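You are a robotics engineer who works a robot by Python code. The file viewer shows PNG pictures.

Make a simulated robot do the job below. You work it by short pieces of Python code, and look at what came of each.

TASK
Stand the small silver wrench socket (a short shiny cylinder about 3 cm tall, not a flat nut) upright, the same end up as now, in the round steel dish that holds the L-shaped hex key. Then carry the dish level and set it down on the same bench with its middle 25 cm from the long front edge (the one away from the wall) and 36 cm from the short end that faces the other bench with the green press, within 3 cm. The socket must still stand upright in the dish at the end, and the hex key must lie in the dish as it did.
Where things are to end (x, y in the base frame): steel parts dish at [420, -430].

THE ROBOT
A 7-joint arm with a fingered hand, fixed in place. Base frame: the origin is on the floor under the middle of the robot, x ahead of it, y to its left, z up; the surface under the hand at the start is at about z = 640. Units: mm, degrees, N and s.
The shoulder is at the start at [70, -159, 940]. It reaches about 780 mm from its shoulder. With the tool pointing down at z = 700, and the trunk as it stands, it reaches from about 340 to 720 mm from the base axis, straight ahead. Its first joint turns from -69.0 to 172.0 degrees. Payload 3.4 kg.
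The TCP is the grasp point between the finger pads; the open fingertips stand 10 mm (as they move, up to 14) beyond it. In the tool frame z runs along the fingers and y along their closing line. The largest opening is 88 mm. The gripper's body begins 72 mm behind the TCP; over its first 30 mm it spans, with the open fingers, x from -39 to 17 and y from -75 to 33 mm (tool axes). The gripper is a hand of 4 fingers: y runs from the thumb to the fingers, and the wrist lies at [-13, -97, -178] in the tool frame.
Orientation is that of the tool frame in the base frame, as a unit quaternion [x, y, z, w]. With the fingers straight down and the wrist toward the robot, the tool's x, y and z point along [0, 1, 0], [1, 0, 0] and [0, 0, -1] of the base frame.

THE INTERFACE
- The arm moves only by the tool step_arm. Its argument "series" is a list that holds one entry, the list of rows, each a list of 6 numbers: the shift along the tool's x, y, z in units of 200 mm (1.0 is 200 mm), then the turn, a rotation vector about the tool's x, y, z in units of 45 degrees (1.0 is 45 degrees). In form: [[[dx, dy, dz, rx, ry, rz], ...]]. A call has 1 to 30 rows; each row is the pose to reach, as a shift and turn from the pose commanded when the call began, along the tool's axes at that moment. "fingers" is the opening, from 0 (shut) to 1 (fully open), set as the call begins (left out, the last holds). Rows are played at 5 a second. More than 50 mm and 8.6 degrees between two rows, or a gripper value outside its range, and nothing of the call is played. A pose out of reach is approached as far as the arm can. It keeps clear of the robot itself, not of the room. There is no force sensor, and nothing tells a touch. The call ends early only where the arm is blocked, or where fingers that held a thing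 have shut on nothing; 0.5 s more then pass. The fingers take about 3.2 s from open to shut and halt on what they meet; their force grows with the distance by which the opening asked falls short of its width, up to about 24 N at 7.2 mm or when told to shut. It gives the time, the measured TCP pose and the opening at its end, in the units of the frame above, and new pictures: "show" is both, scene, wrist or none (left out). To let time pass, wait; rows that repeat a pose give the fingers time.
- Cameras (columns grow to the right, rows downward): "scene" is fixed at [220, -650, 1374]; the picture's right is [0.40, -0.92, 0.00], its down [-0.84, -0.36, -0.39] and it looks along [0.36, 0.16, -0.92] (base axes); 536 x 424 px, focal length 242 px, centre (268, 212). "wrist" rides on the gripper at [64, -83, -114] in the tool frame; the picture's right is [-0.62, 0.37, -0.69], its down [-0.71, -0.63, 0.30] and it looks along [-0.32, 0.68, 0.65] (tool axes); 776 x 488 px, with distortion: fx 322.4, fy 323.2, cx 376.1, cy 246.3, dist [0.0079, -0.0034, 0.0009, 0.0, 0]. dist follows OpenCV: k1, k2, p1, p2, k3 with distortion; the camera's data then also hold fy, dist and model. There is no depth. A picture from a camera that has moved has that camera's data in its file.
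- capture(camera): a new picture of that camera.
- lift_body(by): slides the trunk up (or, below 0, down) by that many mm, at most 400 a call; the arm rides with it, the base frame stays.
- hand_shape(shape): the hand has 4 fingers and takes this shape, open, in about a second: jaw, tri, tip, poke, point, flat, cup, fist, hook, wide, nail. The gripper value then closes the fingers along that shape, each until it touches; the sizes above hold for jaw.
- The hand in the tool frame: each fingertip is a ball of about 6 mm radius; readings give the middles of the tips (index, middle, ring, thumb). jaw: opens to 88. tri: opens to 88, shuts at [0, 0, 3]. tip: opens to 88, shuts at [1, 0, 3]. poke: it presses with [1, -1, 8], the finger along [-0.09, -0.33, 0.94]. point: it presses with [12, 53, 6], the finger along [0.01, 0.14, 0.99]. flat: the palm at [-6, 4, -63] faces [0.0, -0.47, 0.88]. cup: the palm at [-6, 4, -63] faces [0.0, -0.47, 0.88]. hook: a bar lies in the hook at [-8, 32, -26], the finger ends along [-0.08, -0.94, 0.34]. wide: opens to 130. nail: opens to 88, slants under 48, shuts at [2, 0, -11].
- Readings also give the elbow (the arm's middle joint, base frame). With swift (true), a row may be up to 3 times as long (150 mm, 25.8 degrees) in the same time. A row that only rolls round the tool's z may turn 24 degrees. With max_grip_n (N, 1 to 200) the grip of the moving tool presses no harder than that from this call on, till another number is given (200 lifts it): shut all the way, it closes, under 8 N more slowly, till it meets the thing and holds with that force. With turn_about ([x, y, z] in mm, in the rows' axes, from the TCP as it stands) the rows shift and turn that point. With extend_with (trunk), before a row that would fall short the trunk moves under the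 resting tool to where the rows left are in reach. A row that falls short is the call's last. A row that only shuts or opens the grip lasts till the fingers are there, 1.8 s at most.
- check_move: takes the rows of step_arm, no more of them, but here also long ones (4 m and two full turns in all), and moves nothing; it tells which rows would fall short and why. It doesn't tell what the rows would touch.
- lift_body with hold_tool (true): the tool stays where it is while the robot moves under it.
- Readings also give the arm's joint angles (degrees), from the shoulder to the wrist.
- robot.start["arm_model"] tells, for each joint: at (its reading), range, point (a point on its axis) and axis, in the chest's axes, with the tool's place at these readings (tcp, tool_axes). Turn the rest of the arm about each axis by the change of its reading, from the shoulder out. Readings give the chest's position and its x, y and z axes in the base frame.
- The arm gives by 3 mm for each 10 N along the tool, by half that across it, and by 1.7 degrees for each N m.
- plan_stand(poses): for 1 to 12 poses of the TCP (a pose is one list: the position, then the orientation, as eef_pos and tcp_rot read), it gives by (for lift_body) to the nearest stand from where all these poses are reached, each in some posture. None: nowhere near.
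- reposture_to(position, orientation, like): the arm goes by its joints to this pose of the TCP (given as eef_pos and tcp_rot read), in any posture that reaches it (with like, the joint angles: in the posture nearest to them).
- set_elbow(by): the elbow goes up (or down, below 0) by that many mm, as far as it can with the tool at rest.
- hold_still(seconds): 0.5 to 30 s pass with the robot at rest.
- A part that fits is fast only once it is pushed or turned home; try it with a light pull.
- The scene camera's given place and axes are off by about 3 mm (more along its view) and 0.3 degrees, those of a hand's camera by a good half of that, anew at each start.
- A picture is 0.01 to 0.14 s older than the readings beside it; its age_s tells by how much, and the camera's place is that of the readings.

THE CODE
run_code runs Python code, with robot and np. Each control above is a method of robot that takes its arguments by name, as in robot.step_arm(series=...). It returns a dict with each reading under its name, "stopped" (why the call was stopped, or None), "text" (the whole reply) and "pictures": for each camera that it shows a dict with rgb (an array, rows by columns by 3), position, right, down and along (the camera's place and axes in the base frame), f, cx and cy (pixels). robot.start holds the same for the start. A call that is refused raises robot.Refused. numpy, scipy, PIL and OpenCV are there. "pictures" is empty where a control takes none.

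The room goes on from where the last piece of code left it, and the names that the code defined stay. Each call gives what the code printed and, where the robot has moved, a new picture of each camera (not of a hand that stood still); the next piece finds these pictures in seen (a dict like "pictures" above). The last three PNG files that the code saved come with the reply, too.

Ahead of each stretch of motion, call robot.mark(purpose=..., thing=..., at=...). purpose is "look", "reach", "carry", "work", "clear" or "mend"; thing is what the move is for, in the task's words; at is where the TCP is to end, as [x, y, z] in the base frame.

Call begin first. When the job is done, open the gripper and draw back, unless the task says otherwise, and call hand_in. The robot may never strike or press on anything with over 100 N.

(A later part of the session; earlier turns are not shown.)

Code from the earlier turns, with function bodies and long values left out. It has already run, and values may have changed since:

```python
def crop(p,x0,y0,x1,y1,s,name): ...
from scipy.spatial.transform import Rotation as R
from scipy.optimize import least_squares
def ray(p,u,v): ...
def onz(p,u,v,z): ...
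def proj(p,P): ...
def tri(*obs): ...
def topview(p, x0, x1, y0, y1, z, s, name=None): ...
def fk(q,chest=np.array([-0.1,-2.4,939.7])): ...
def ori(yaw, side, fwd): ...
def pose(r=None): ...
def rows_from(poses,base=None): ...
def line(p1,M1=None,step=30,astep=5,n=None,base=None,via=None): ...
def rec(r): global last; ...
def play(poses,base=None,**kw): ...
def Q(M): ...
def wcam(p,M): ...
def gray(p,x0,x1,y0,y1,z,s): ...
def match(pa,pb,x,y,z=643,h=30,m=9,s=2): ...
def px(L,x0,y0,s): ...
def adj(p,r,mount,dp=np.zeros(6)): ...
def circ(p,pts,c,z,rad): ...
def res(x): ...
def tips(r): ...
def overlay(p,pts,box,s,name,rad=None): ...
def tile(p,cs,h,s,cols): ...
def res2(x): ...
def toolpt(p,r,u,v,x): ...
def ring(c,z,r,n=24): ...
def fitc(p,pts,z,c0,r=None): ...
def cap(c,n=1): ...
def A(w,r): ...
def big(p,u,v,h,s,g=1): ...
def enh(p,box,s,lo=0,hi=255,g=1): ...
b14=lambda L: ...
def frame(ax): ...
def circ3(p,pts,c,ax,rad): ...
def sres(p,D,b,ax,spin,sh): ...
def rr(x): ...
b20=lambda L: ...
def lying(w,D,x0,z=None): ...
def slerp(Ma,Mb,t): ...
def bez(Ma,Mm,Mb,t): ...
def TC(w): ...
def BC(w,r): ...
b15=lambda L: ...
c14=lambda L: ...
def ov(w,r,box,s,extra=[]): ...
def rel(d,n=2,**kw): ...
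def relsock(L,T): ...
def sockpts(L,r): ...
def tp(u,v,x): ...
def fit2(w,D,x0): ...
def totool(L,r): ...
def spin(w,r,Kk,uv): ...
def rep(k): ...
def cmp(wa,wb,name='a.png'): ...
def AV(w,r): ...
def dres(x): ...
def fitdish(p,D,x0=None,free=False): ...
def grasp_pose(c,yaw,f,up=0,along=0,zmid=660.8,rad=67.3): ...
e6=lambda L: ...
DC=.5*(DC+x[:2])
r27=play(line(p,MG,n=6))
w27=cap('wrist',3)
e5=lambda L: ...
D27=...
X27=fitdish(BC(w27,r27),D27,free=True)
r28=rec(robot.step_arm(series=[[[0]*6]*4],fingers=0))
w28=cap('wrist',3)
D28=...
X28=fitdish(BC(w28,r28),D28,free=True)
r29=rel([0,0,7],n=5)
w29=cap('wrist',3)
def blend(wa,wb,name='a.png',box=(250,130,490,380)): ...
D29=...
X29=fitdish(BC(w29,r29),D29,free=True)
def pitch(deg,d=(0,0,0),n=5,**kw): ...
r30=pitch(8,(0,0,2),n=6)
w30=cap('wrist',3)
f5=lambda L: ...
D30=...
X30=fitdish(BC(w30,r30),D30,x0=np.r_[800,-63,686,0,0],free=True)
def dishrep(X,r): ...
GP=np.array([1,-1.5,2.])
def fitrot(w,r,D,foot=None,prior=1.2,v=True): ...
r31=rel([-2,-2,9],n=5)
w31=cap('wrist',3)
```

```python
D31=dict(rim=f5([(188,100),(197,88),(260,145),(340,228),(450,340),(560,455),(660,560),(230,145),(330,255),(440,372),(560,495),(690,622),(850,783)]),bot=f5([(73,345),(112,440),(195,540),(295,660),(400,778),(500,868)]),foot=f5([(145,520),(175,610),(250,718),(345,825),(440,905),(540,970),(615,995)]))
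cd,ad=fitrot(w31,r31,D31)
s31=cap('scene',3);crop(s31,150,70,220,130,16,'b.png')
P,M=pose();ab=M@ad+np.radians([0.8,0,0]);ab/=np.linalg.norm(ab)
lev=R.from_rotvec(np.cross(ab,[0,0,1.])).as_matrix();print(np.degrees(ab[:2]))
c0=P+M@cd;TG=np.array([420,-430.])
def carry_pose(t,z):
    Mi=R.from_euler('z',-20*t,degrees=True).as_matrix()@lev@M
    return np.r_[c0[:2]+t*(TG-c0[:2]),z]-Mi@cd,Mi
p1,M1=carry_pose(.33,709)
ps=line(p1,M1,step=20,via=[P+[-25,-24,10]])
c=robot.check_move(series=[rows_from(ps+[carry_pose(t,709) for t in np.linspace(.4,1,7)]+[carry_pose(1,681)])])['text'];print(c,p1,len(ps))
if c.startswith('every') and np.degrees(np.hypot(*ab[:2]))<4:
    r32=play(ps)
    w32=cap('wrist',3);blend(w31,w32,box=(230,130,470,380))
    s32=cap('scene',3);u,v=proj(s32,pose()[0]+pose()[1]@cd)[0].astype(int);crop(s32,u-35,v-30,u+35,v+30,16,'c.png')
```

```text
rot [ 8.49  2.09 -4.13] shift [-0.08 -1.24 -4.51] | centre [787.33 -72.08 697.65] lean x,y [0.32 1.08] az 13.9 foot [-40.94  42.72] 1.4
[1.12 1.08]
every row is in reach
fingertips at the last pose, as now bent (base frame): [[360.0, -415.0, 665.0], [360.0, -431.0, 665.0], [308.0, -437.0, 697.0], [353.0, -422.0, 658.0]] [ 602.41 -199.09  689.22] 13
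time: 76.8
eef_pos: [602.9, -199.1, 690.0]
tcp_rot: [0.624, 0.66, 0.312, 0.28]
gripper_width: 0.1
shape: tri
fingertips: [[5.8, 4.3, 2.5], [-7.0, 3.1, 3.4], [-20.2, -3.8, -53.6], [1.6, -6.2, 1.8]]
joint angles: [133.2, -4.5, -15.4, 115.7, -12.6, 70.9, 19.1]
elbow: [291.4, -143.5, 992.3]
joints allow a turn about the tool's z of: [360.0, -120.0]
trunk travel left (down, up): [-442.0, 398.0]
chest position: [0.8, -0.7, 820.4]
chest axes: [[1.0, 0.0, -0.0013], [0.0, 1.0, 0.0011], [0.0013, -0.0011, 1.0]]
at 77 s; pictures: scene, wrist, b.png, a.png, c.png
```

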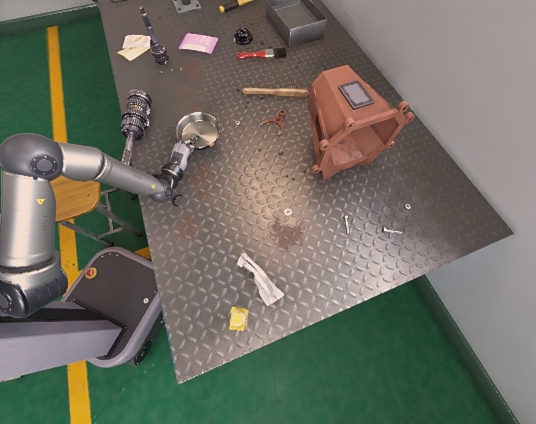

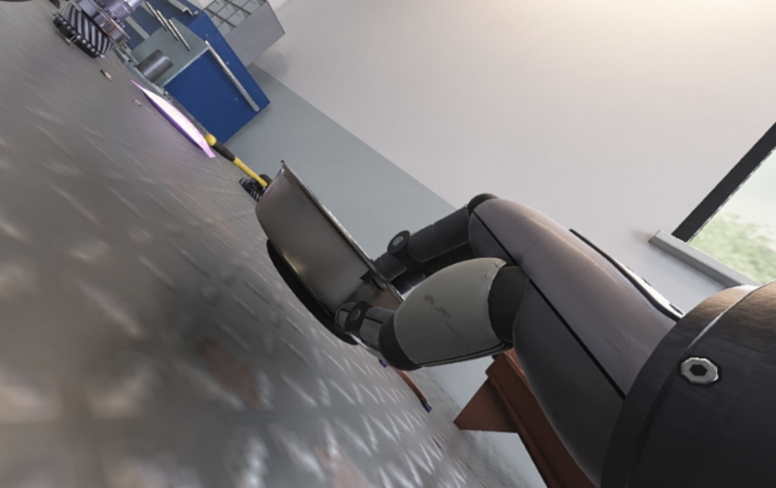

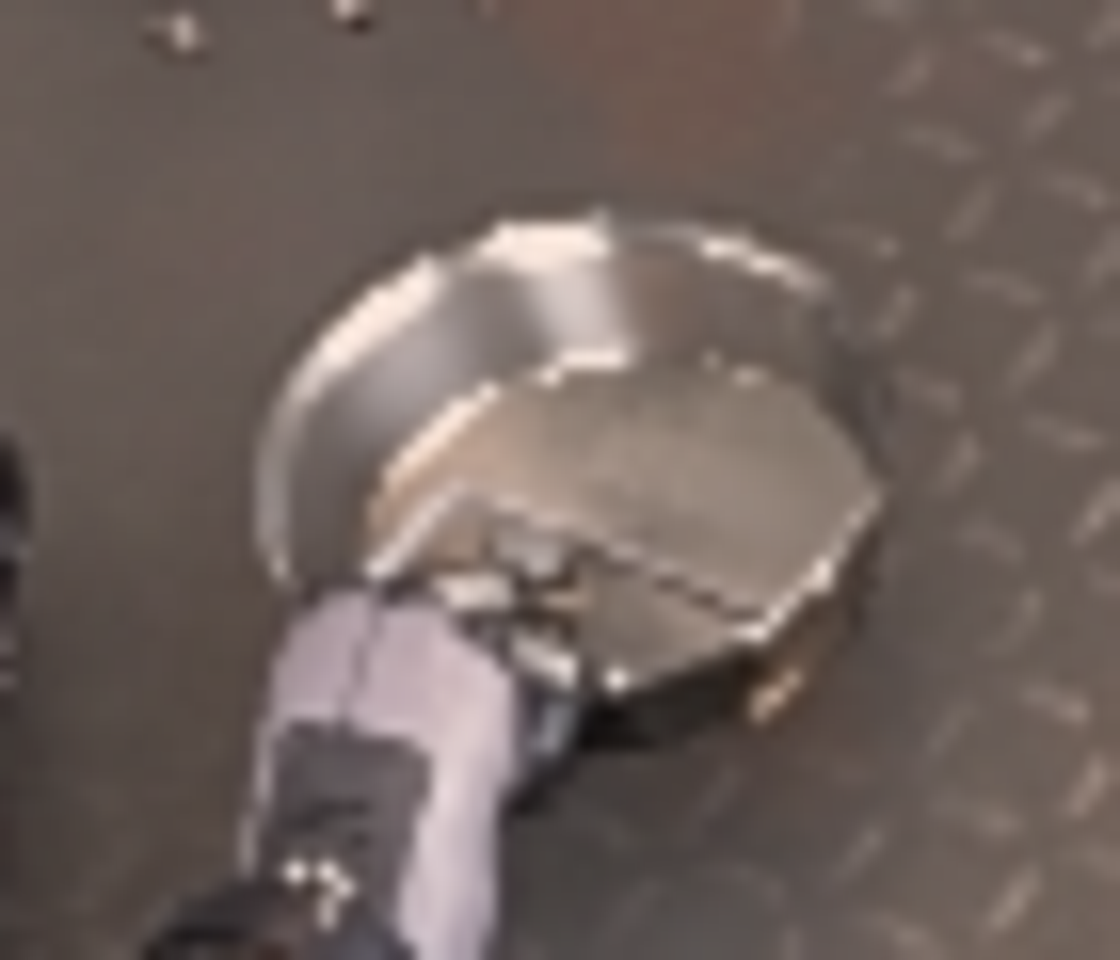

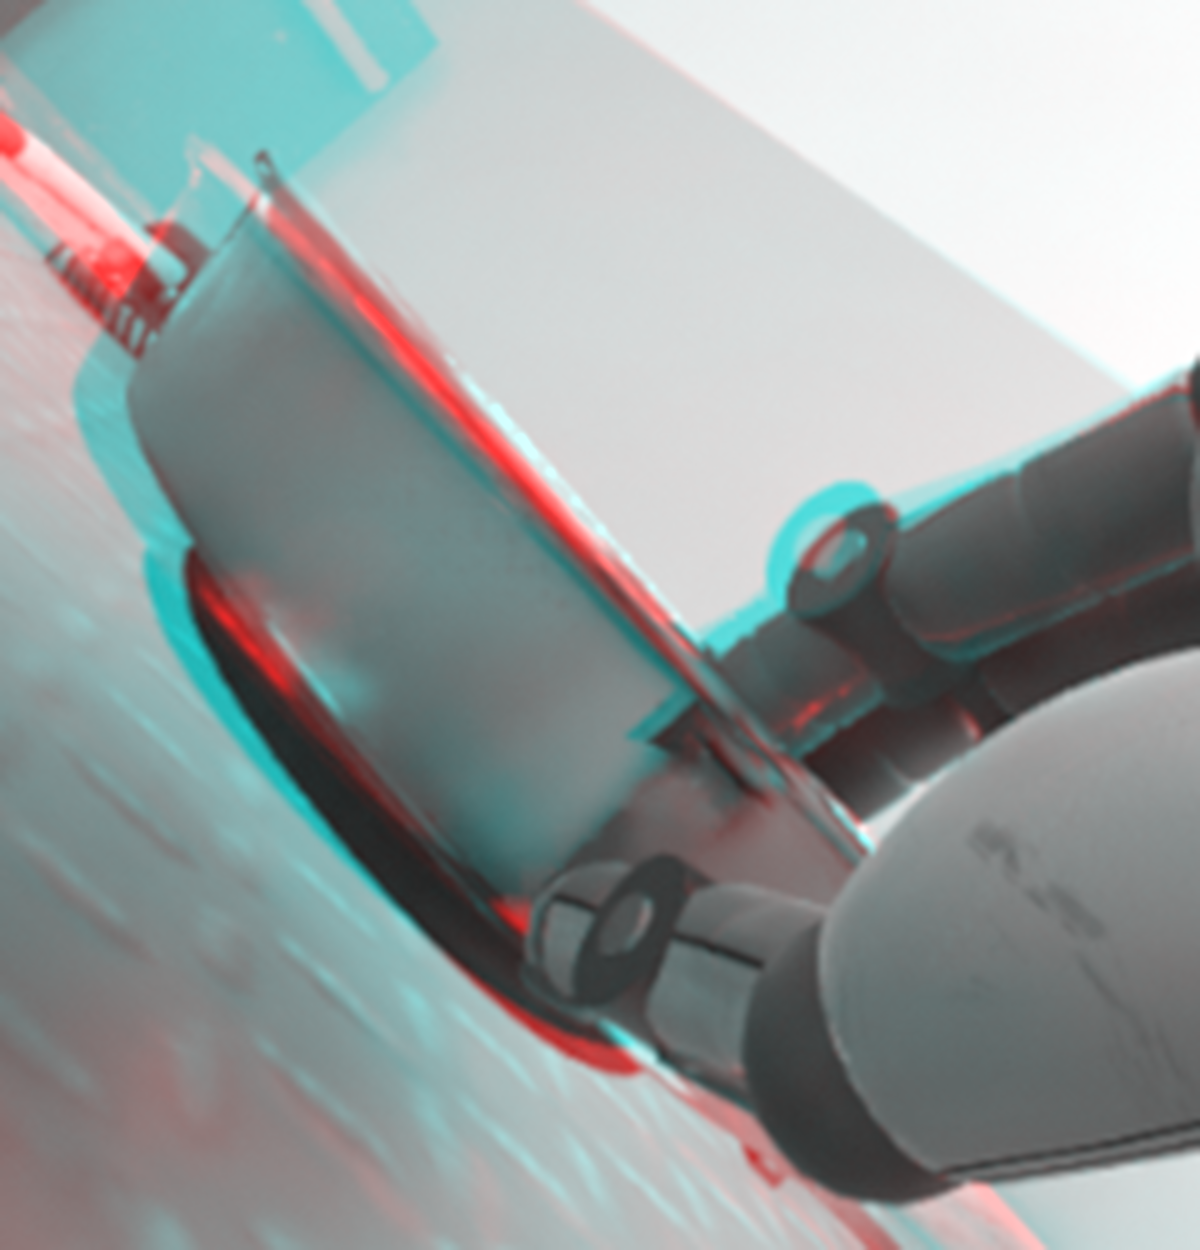

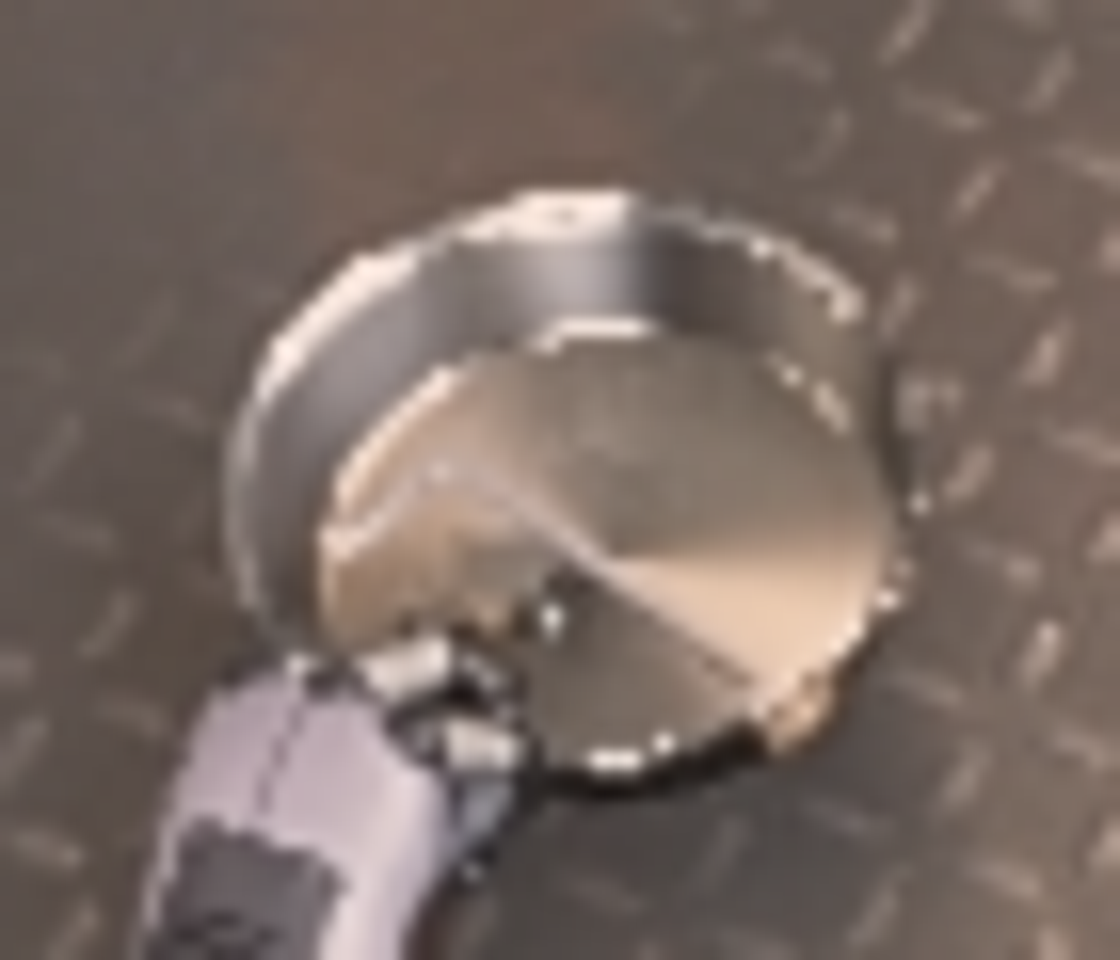

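```python
print(cd,ad)
crop(w32,230,140,470,380,5,'w32c.png')
from PIL import Image
Image.fromarray(w32['rgb']).save('w32.png')
```

```text
[ 5.15 56.55 36.11] [ 0.03  0.75 -0.66]
at 77 s; pictures: w32c.png, w32.png
```

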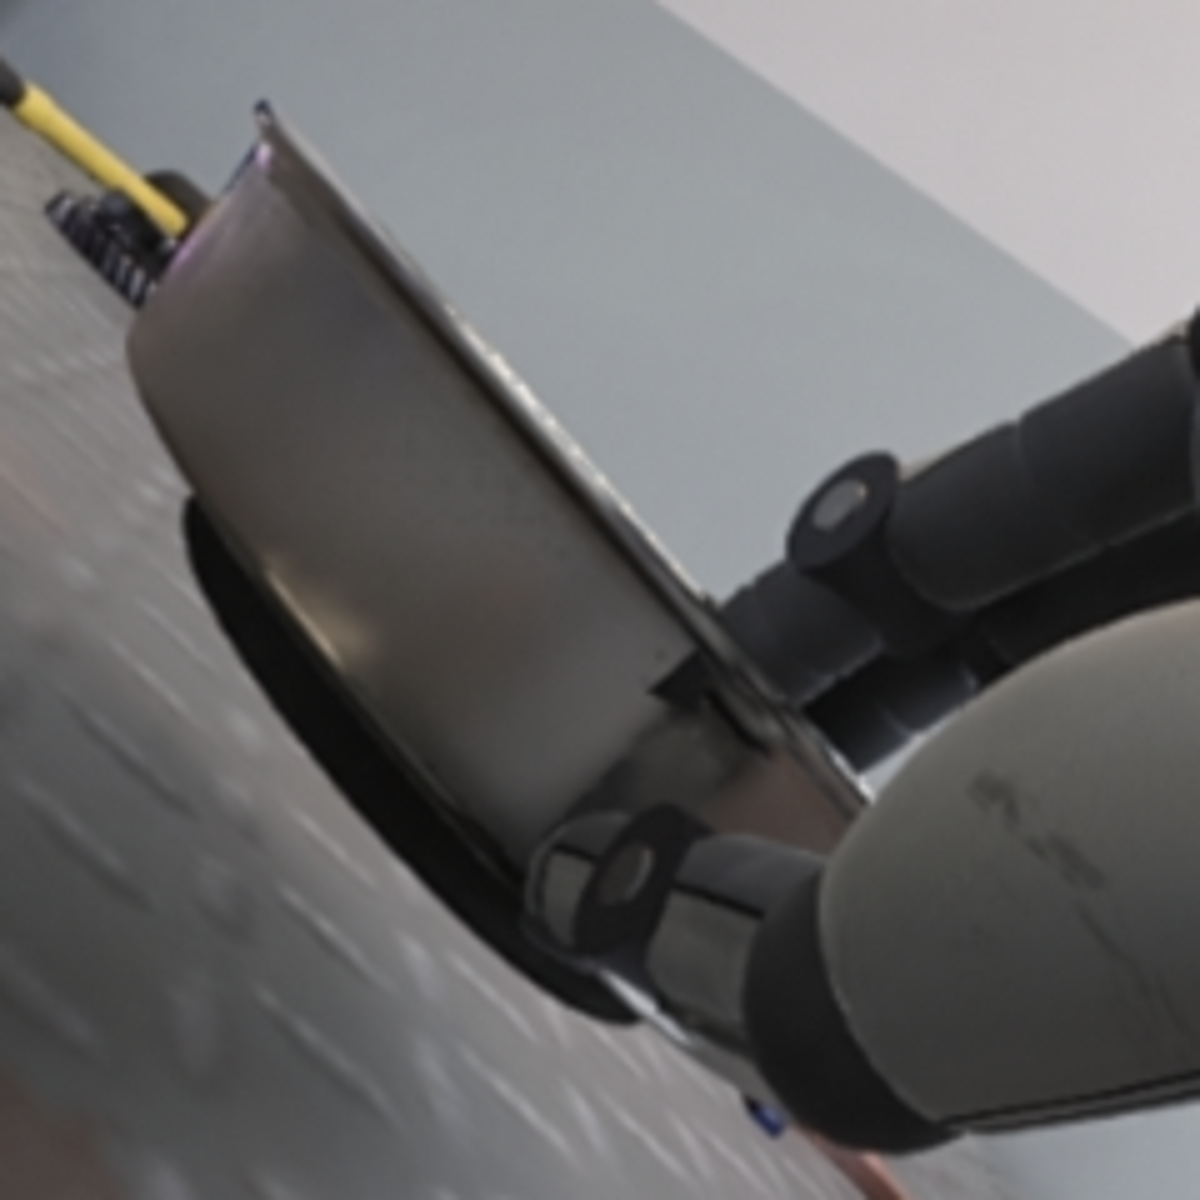

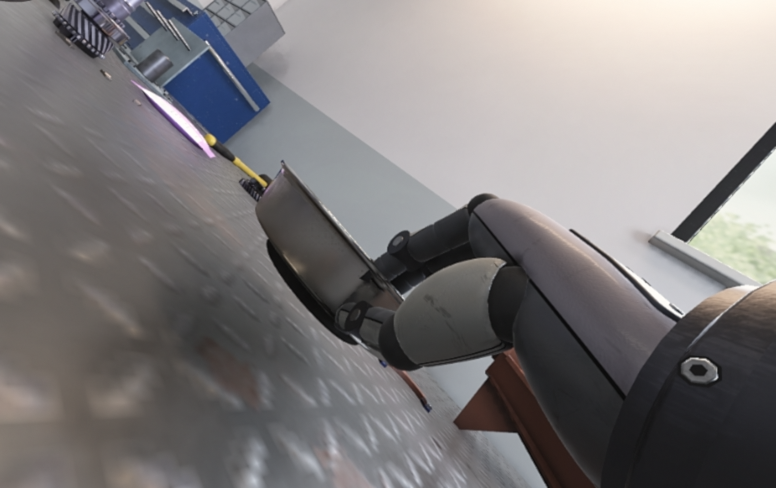

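```python
cd31,ad31=cd.copy(),ad.copy()
D=dict(rim=f5([[262,102],[300,152],[360,215],[430,290],[500,365],[570,445],[640,530],[705,605],[790,712],[860,795]]),
 bot=f5([[128,355],[145,405],[185,480],[260,590],[350,700],[450,820],[510,885],[640,1020],[700,1068],[745,1095]]),
 foot=f5([[184,535],[200,590],[240,660],[300,745],[370,830],[450,910],[520,970],[580,1010],[625,1024]]))
cd,ad=fitrot(w32,r32,D)
print(cd,ad)
def ov(w,r,cd,ad,name):
    from PIL import ImageDraw
    p=TC(w);x0,y0,s=230,140,5
    im=Image.fromarray(w['rgb'][y0:y0+240,x0:x0+240]).resize((1200,1200),Image.BICUBIC);d=ImageDraw.Draw(im)
    e1=np.cross(ad,[1,0,0]);e1/=np.linalg.norm(e1);e2=np.cross(ad,e1)
    for h,rr,col in ((0,75.5,'red'),(-29.6,65.3,'lime'),(-39.7,46,'cyan')):
        for a in np.radians(np.arange(0,360,3)):
            u=np.array(proj(p,cd+h*ad+rr*(np.cos(a)*e1+np.sin(a)*e2))).ravel();q=(u[:2]-[x0-.5,y0-.5])*s
            d.ellipse([q[0]-1.5,q[1]-1.5,q[0]+1.5,q[1]+1.5],fill=col)
    im.save(name)
ov(w32,r32,cd,ad,'ov32.png')
ov(w31,r31,cd31,ad31,'ov31.png')
topview(s32,560,780,-300,-80,709,5,'top32.png')
print(r32['text'])
```

```text
rot [4.81 0.72 1.12] shift [ 0.02 -0.51 -0.31] | centre [ 669.37 -196.49  711.71] lean x,y [-4.19 -2.59] az 1.3 foot [-40.77  44.4 ] 0.63
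[-1.3  59.69 36.49] [-0.02  0.71 -0.7 ]
time: 76.8
eef_pos: [602.9, -199.1, 690.0]
tcp_rot: [0.624, 0.66, 0.312, 0.28]
gripper_width: 0.1
shape: tri
fingertips: [[5.8, 4.3, 2.5], [-7.0, 3.1, 3.4], [-20.2, -3.8, -53.6], [1.6, -6.2, 1.8]]
joint angles: [133.2, -4.5, -15.4, 115.7, -12.6, 70.9, 19.1]
elbow: [291.4, -143.5, 992.3]
joints allow a turn about the tool's z of: [360.0, -120.0]
trunk travel left (down, up): [-442.0, 398.0]
chest position: [0.8, -0.7, 820.4]
chest axes: [[1.0, 0.0, -0.0013], [0.0, 1.0, 0.0011], [0.0013, -0.0011, 1.0]]
at 77 s; pictures: ov32.png, ov31.png, top32.png
```

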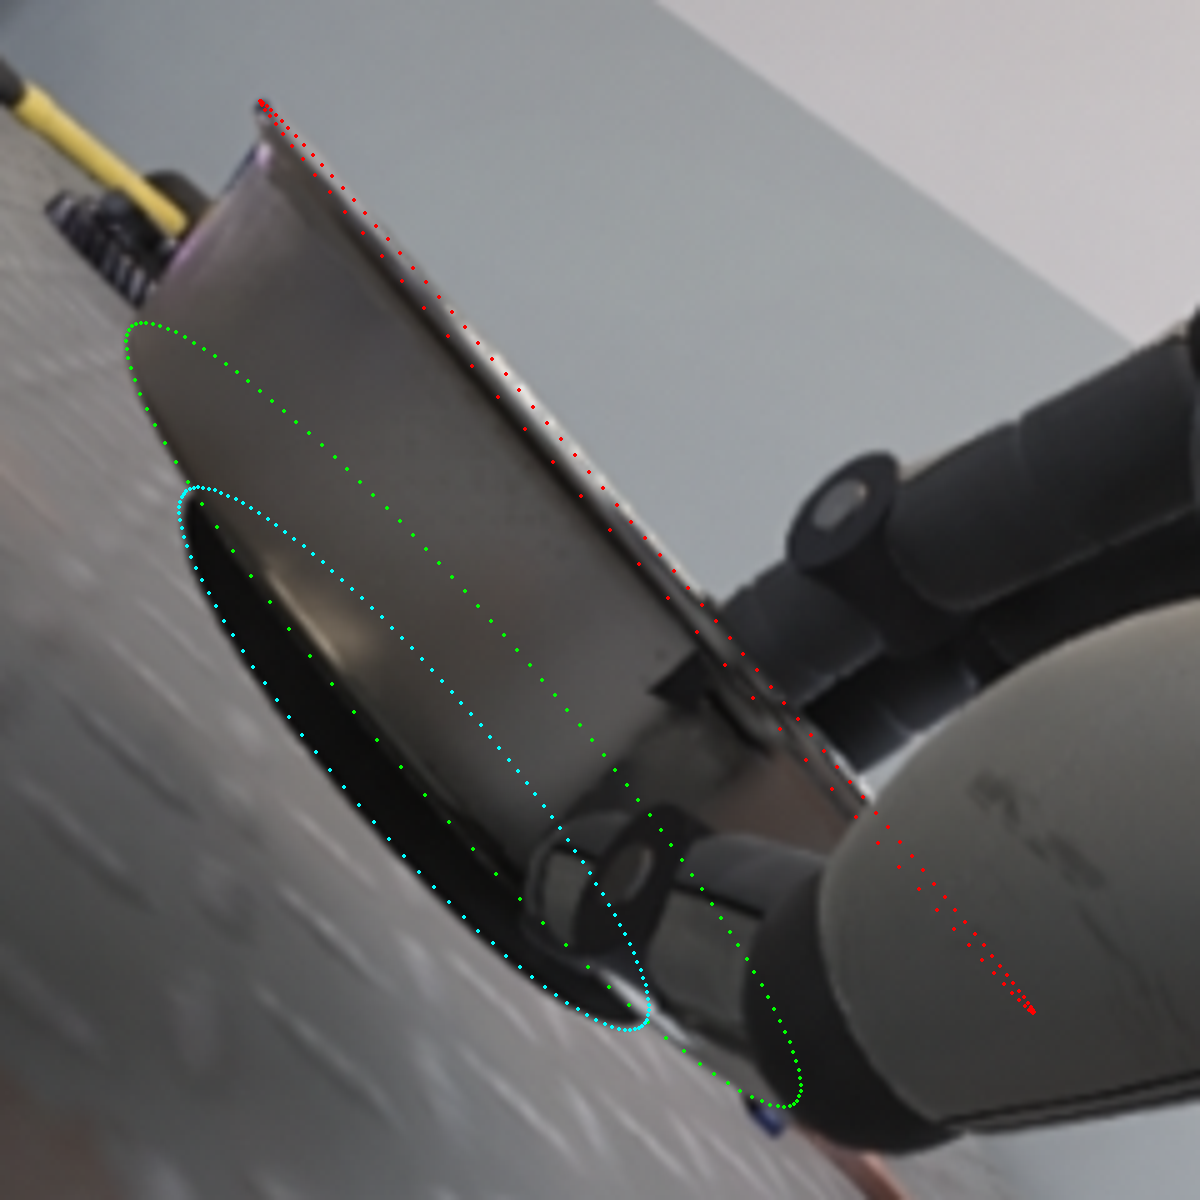

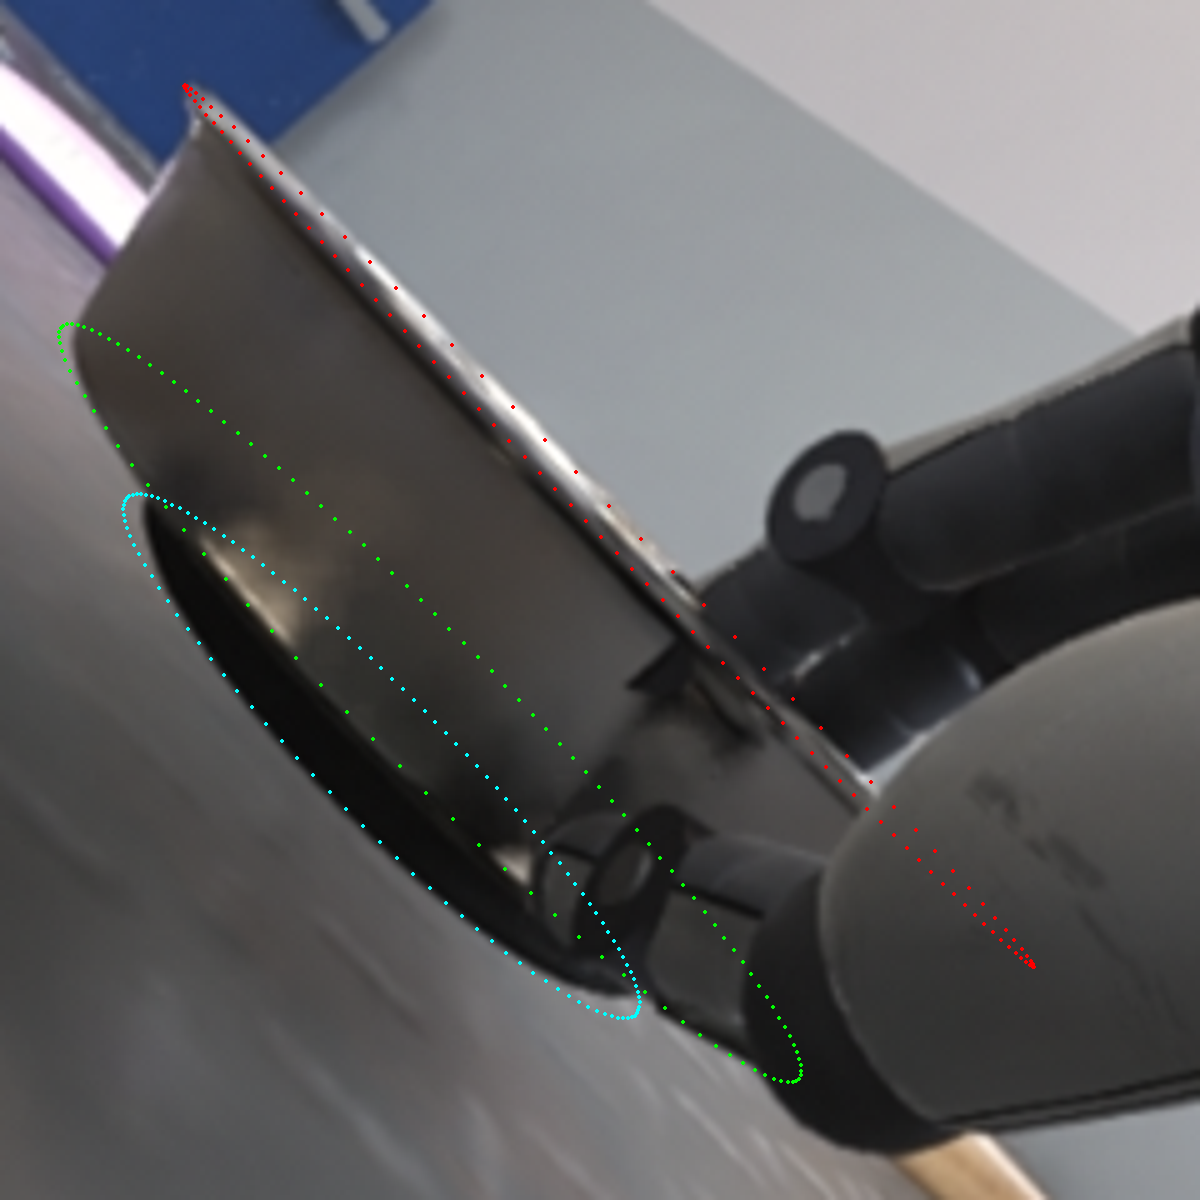

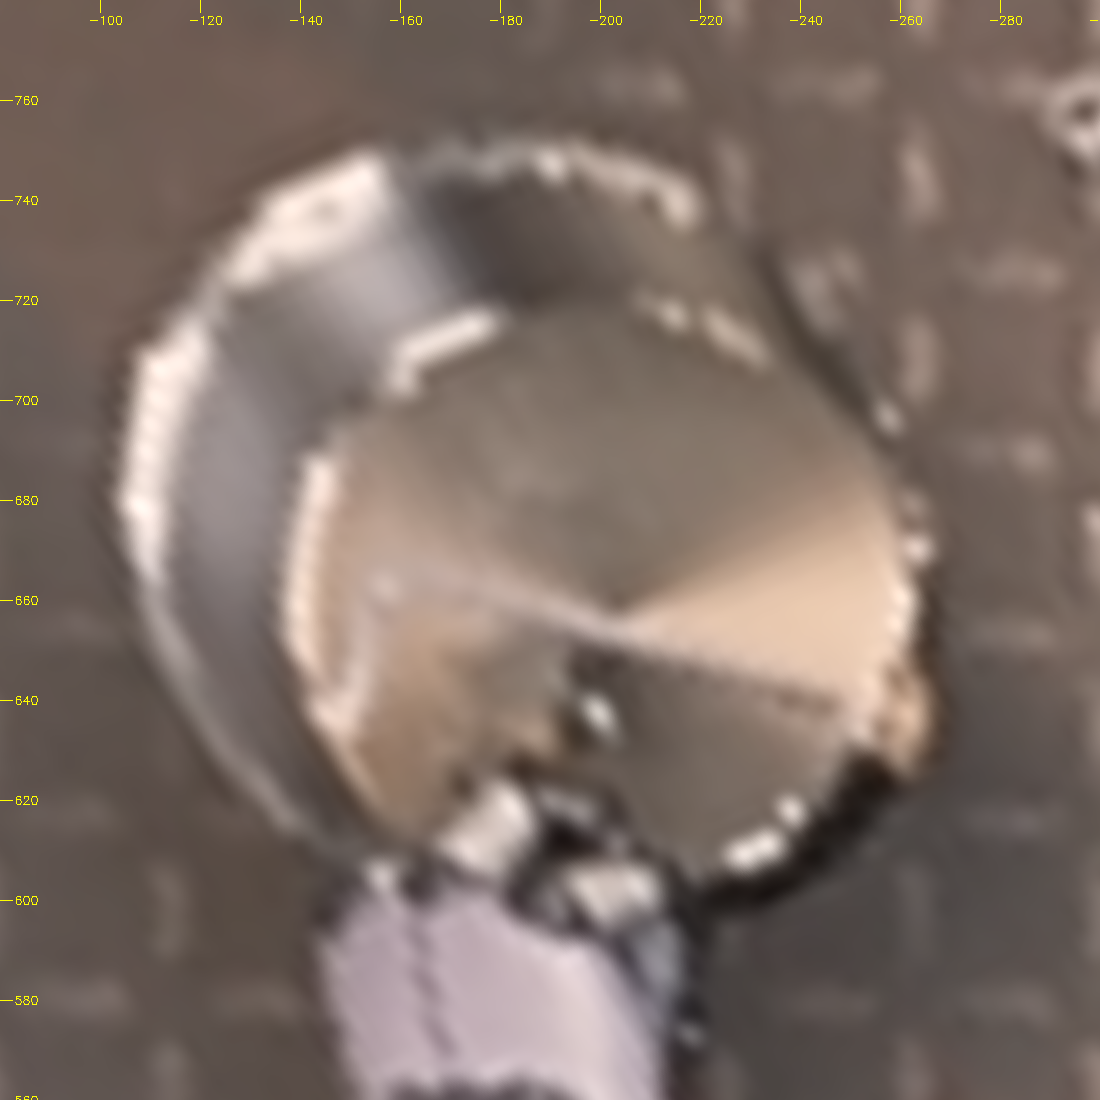

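```python
print(GP)
def circn(p,pts,c,ax,rr,span=100):
    v=np.array(p['position'])-c;e1=v-(v@ax)*ax;dist=np.linalg.norm(e1);e1/=dist;e2=np.cross(ax,e1)
    lim=np.arccos(rr/dist)+np.radians(8)
    a=np.linspace(-lim,lim,300);X=c+rr*(np.outer(np.cos(a),e1)+np.outer(np.sin(a),e2))
    U=np.array(proj(p,X)).reshape(-1,2);o=[]
    for q in pts:
        i=np.argmin(((U-q)**2).sum(1));i=min(max(i,1),298);t=U[i+1]-U[i-1];t/=np.linalg.norm(t)
        d=q-U[i];o.append(d[0]*t[1]-d[1]*t[0])
    return np.array(o)
def fitrot2(w,r,D,geo=None,prior=1.2,x0=None):
    P0,M0=pose(r27);c0=M0.T@(np.r_[DC,681.2]-P0);a0=M0.T@[0,0,1.];p=TC(w);P,M=pose(r)
    def st(x):
        Rr=R.from_rotvec(np.radians(x[:3])).as_matrix();return GP+Rr@(c0-GP)+x[3:6],Rr@a0
    def f(x):
        c,ax=st(x);g=dict(rim=(0,75.5),bot=(x[8],x[9]),foot=tuple(x[6:8]));o=[x[3:6]/prior,(x[6:10]-[-39.7,45,-29.6,65.3])/[1,5,1,1.5]]
        for n,pts in D.items():
            if n=='tip':
                v=np.array(p['position'])-c;e1=v-(v@ax)*ax;dist=np.linalg.norm(e1);e1/=dist;e2=np.cross(ax,e1);a=np.arccos(75.5/dist)
                U=np.array(proj(p,np.array([c+75.5*(np.cos(a)*e1+s*np.sin(a)*e2) for s in (1,-1)]))).reshape(-1,2);u=U[np.argmin(U[:,0])];o.append((u-pts[0])/.7)
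            else:o.append(circn(p,pts,c+g[n][0]*ax,ax,g[n][1])/.7)
        return np.concatenate(o)
    g=least_squares(f,np.r_[8,0,0,0,0,0,-39.7,45,-29.6,65.3]+1e-3,loss='soft_l1',diff_step=None,jac='3-point');c,ax=st(g.x);cb=P+M@c;ab=M@ax;gb=P+M@GP
    print('rot',g.x[:3],'shift',g.x[3:6],'| centre',cb,'lean x,y',np.degrees(ab[:2]),'az',np.degrees(np.arctan2(*(cb-gb)[1::-1])).round(1),'geo',g.x[6:],np.sqrt(np.mean(g.fun**2)).round(2),'cam over rim',((np.array(p['position'])-c)@ax).round(1))
    return c,ax
D32=dict(tip=f5([[260,100]]),rim=f5([[300,150],[360,213],[430,286],[500,360],[570,440],[640,526],[705,605],[790,706],[860,790]]),
 bot=f5([[130,365],[145,405],[185,480],[260,590],[350,700],[450,820],[510,885],[640,1020],[700,1068],[745,1095]]),
 foot=f5([[184,535],[200,590],[240,660],[300,745],[370,830],[450,910],[520,970],[580,1010],[625,1024]]))
cd,ad=fitrot2(w32,r32,D32);ov(w32,r32,cd,ad,'ov32.png')
D31=dict(tip=f5([[185,85]]),rim=f5([[250,130],[350,228],[450,335],[550,442],[650,550],[700,605],[790,700],[860,780]]),
 bot=f5([[78,375],[105,430],[145,490],[200,550],[290,650],[400,775],[500,875],[650,1003],[700,1035],[745,1060]]),
 foot=f5([[148,535],[170,600],[230,685],[300,765],[380,840],[460,910],[540,965],[600,993]]))
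c_,a_=fitrot2(w31,r31,D31);ov(w31,r31,c_,a_,'ov31.png')
```

```text
[ 1.  -1.5  2. ]
rot [6.86 0.97 1.39] shift [ 0.01 -0.22 -2.59] | centre [ 668.66 -196.66  711.01] lean x,y [-2.13 -2.84] az 1.2 geo [-41.26  43.28 -31.04  63.33] 0.89 cam over rim -3.5
rot [ 8.55  2.95 -3.93] shift [ 0.01  1.17 -1.43] | centre [791.09 -71.   697.35] lean x,y [0.54 0.35] az 14.0 geo [-40.69  43.47 -30.94  63.36] 1.02 cam over rim -5.2
at 77 s; pictures: ov32.png, ov31.png
```

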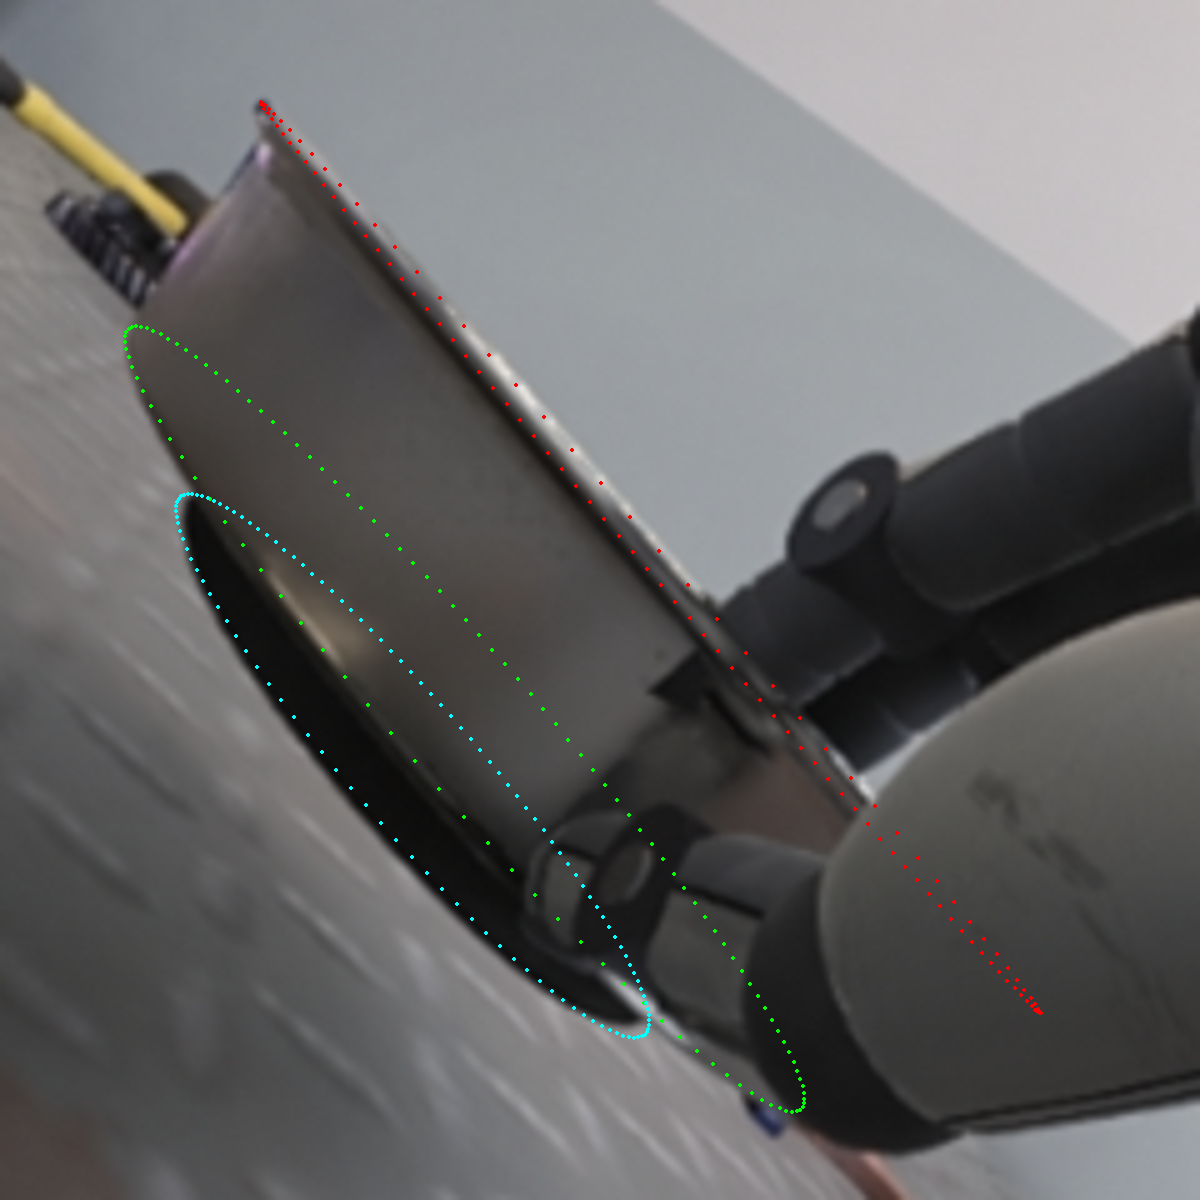

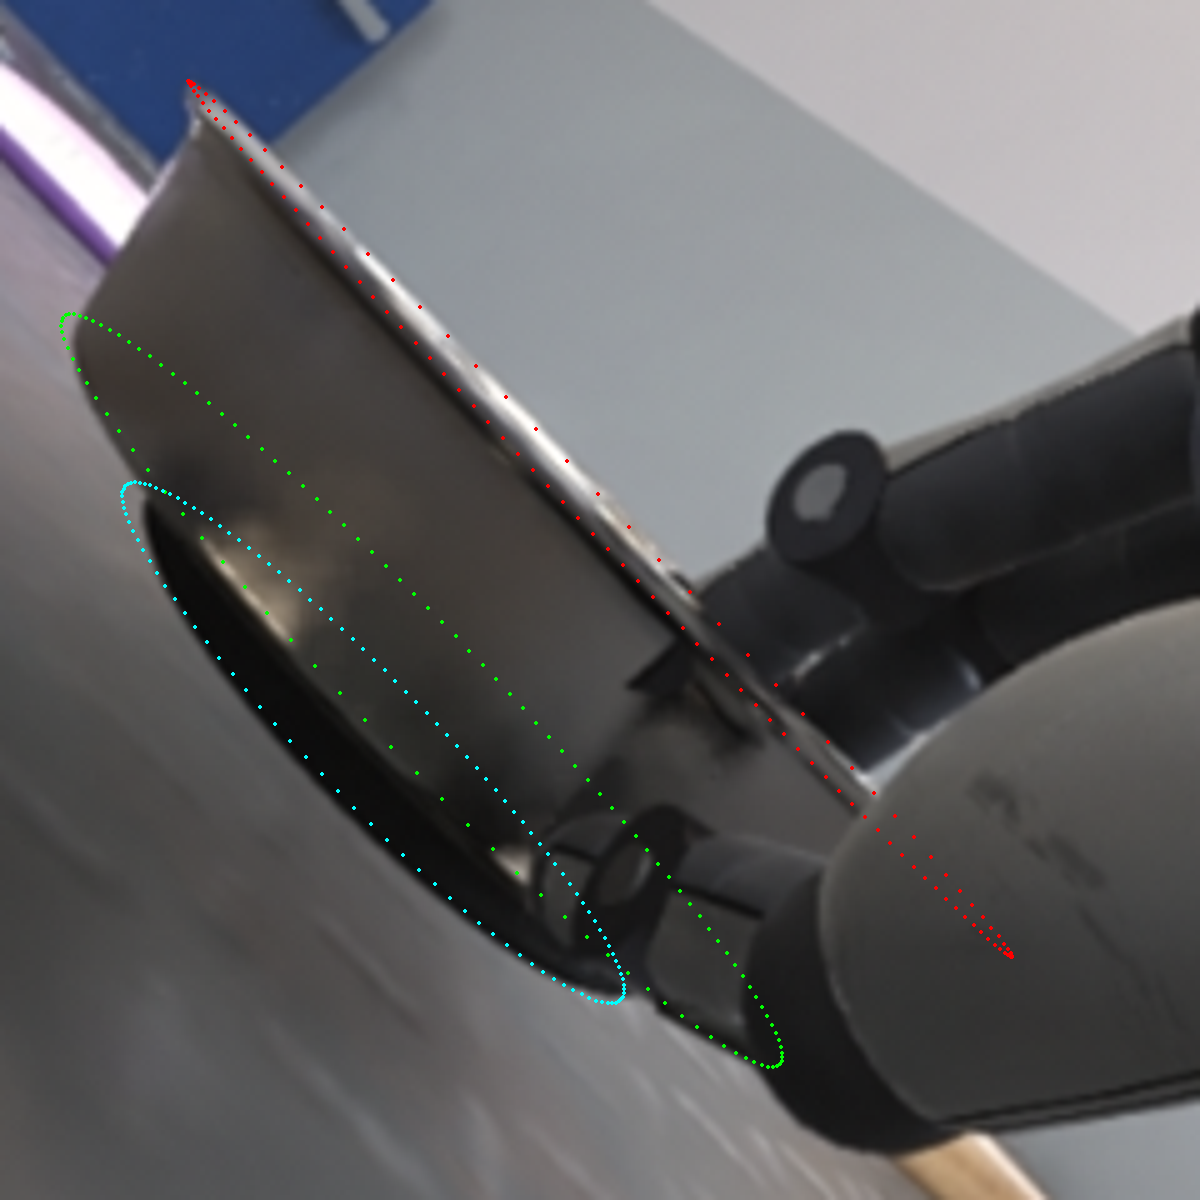

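```python
P,M=pose();ab=M@ad;c0=P+M@cd
k=np.cross(ab,[0,0,1.]);lev=R.from_rotvec(k/np.linalg.norm(k)*np.arcsin(np.linalg.norm(k))*0.85).as_matrix()
def carry_pose(t,z,dy=-9):
    Mi=R.from_euler('z',dy*t,degrees=True).as_matrix()@lev@M
    return np.r_[c0[:2]+t*(TG-c0[:2]),z]-Mi@cd,Mi
for dy in (-6,-9,-13):
    A=carry_pose(.5,708,dy);B=carry_pose(1,700,dy);C=carry_pose(1,680,dy)
    print(dy,A[0],B[0],C[0],'wrist',C[0]+C[1]@[-13,-97,-178]);print(C[1])
    print(robot.check_move(series=[rows_from([A,B,C])])['text'])
Image.fromarray(s32['rgb']).resize((1608,1272),Image.BICUBIC).save('s32.png')
```

```text
-6 [ 477.86 -313.13  689.2 ] [ 353.63 -426.32  681.2 ] [ 353.63 -426.32  661.2 ] wrist [ 156.47 -430.55  709.92]
[[ 0.04  0.67  0.74]
 [ 1.   -0.01 -0.04]
 [-0.02  0.74 -0.67]]
every row is in reach
fingertips at the last pose, as now bent (base frame): [[358.0, -420.0, 662.0], [358.0, -433.0, 662.0], [309.0, -444.0, 697.0], [350.0, -425.0, 656.0]]
-9 [ 477.89 -311.39  689.2 ] [ 353.91 -422.85  681.2 ] [ 353.91 -422.85  661.2 ] wrist [ 156.81 -416.76  709.92]
[[ 0.09  0.67  0.73]
 [ 1.   -0.05 -0.08]
 [-0.02  0.74 -0.67]]
every row is in reach
fingertips at the last pose, as now bent (base frame): [[358.0, -417.0, 663.0], [358.0, -430.0, 662.0], [309.0, -438.0, 697.0], [351.0, -421.0, 656.0]]
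-13 [ 478.   -309.07  689.2 ] [ 354.57 -418.26  681.2 ] [ 354.57 -418.26  661.2 ] wrist [ 158.37 -398.43  709.92]
[[ 0.16  0.67  0.73]
 [ 0.99 -0.09 -0.13]
 [-0.02  0.74 -0.67]]
every row is in reach
fingertips at the last pose, as now bent (base frame): [[360.0, -412.0, 663.0], [358.0, -425.0, 662.0], [308.0, -431.0, 697.0], [351.0, -416.0, 656.0]]
at 77 s; pictures: scene, wrist, s32.png
```

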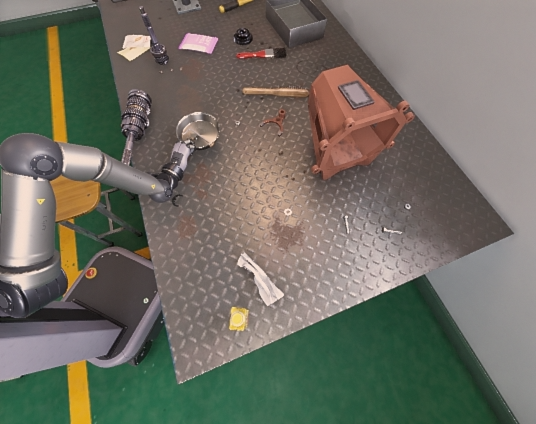

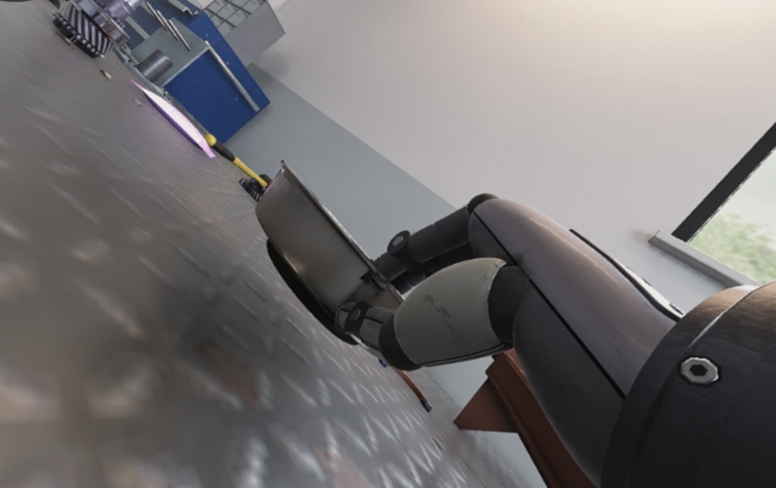

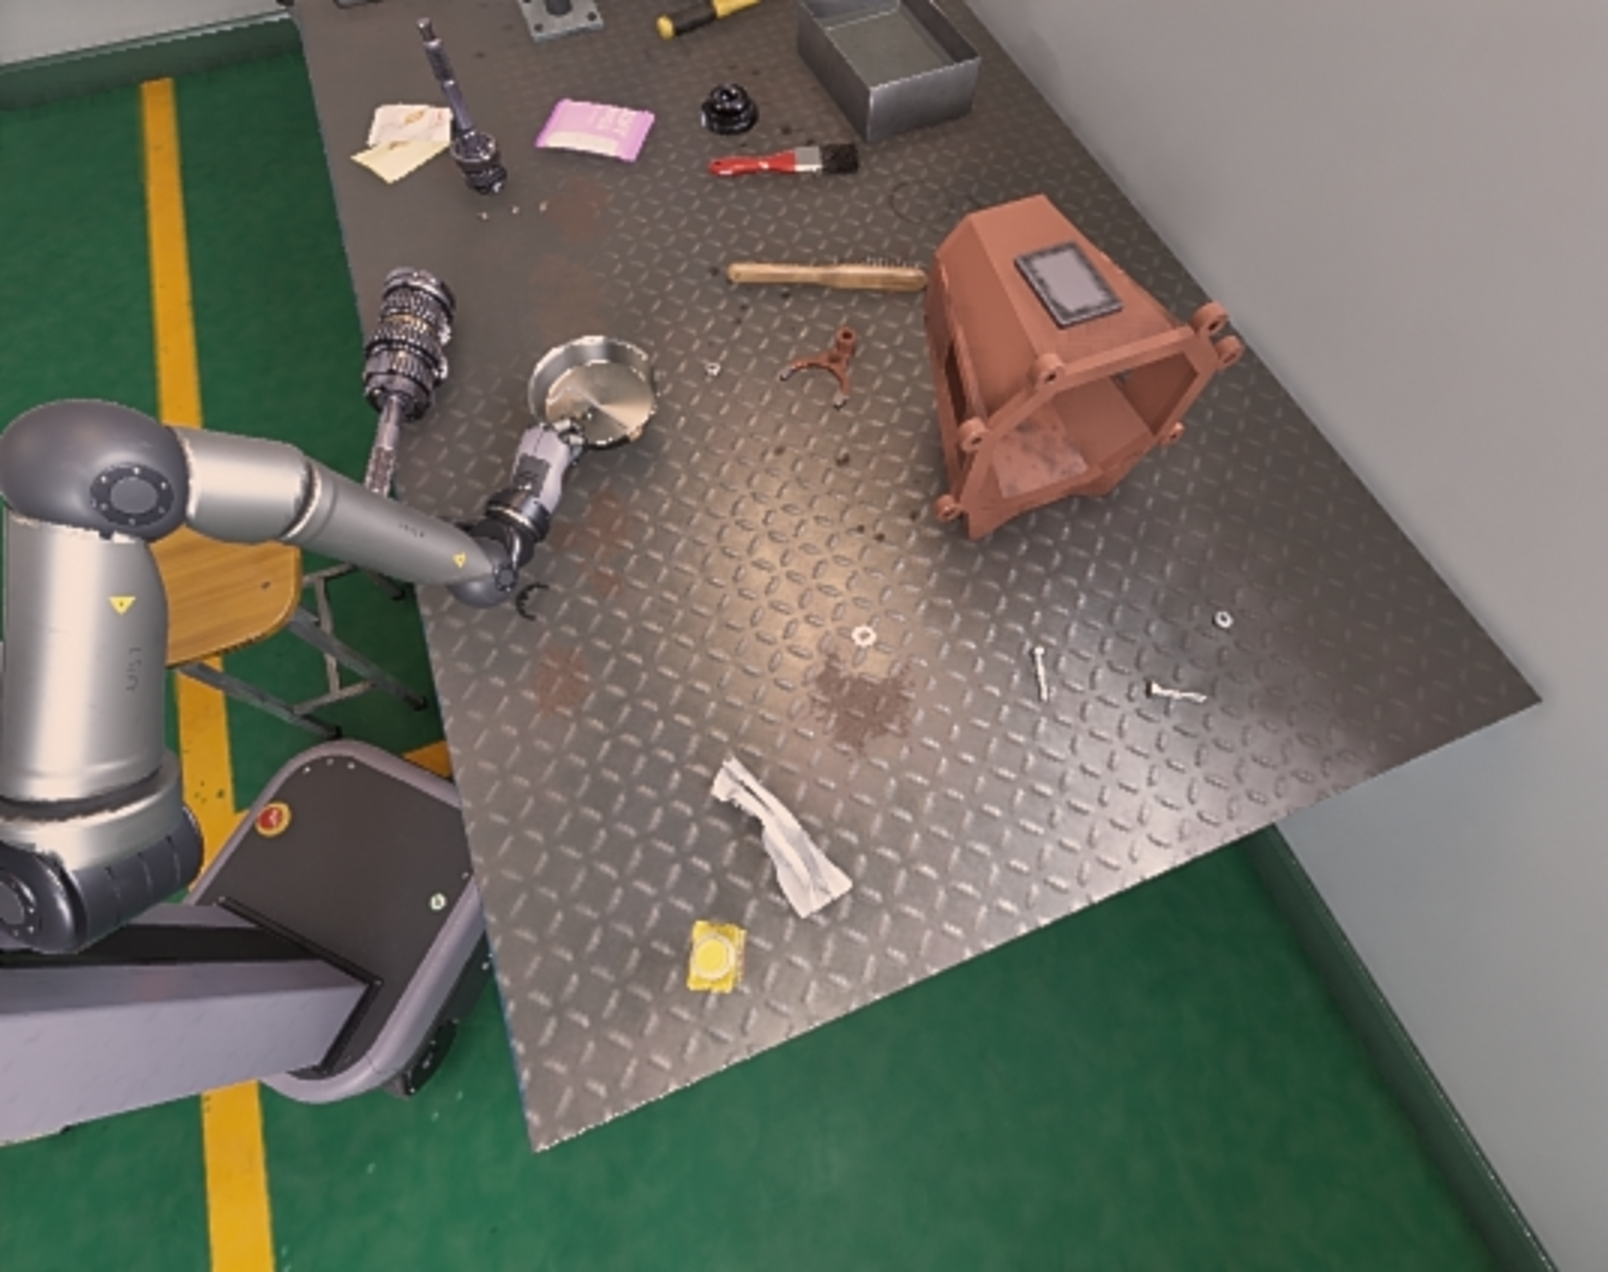

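```python
E=[np.array(onz(s32,u,641.5)) for u in px([[340,240],[420,600],[535,1152],[1540,700],[1000,945]],0,0,3)]
print(np.array(E))
def dl(a,b,q):
    d=(b-a)[:2];d/=np.linalg.norm(d);v=q-a[:2];return v[0]*d[1]-v[1]*d[0]
print(dl(E[0],E[2],TG),dl(E[2],E[3],TG),dl(E[0],E[2],TG+[4,8]),dl(E[2],E[3],TG+[4,8]))
topview(s32,200,600,-650,-250,641.5,2.5 if False else 3,'tg.png')
from PIL import ImageDraw
im=Image.open('tg.png');d=ImageDraw.Draw(im)
for rr in (46,65,75.5):
    cx,cy=(-250-(-422))*3,(600-424)*3;d.ellipse([cx-3*rr,cy-3*rr,cx+3*rr,cy+3*rr],outline='red')
im.save('tg.png')
```

```text
Traceback (most recent call last):
  File "code68", line 1, in <module>
    E=[np.array(onz(s32,u,641.5)) for u in px([[340,240],[420,600],[535,1152],[1540,700],[1000,945]],0,0,3)]
                ~~~^^^^^^^^^^^^^
TypeError: onz() missing 1 required positional argument: 'z'
at 77 s; pictures: none, as the robot has not moved
```

```python
E=[np.array(onz(s32,*u,641.5)) for u in px([[340,240],[420,600],[535,1152],[1540,700],[1000,945]],0,0,3)]
print(np.array(E))
def dl(a,b,q):
    d=(b-a)[:2];d=d/np.linalg.norm(d);v=q-a[:2];return v[0]*d[1]-v[1]*d[0]
TG=np.array(TG,float)
print(dl(E[0],E[2],TG),dl(E[2],E[3],TG),dl(E[0],E[2],TG+[4,8]),dl(E[2],E[3],TG+[4,8]))
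topview(s32,200,600,-650,-250,641.5,3,'tg.png')
from PIL import ImageDraw
im=Image.open('tg.png');d=ImageDraw.Draw(im)
for rr in (46,65,75.5):
    cx,cy=(-250-(-422))*3,(600-424)*3;d.ellipse([cx-3*rr,cy-3*rr,cx+3*rr,cy+3*rr],outline='red')
im.save('tg.png')
```

```text
[[  812.61   333.29   641.5 ]
 [  379.04  -110.18   641.5 ]
 [  -13.65  -503.31   641.5 ]
 [  751.29 -1266.22   641.5 ]
 [  295.5   -813.94   641.5 ]]
-257.0248051720438 -358.13828954195 -254.24918422719844 -366.6273287815156
at 77 s; pictures: tg.png
```

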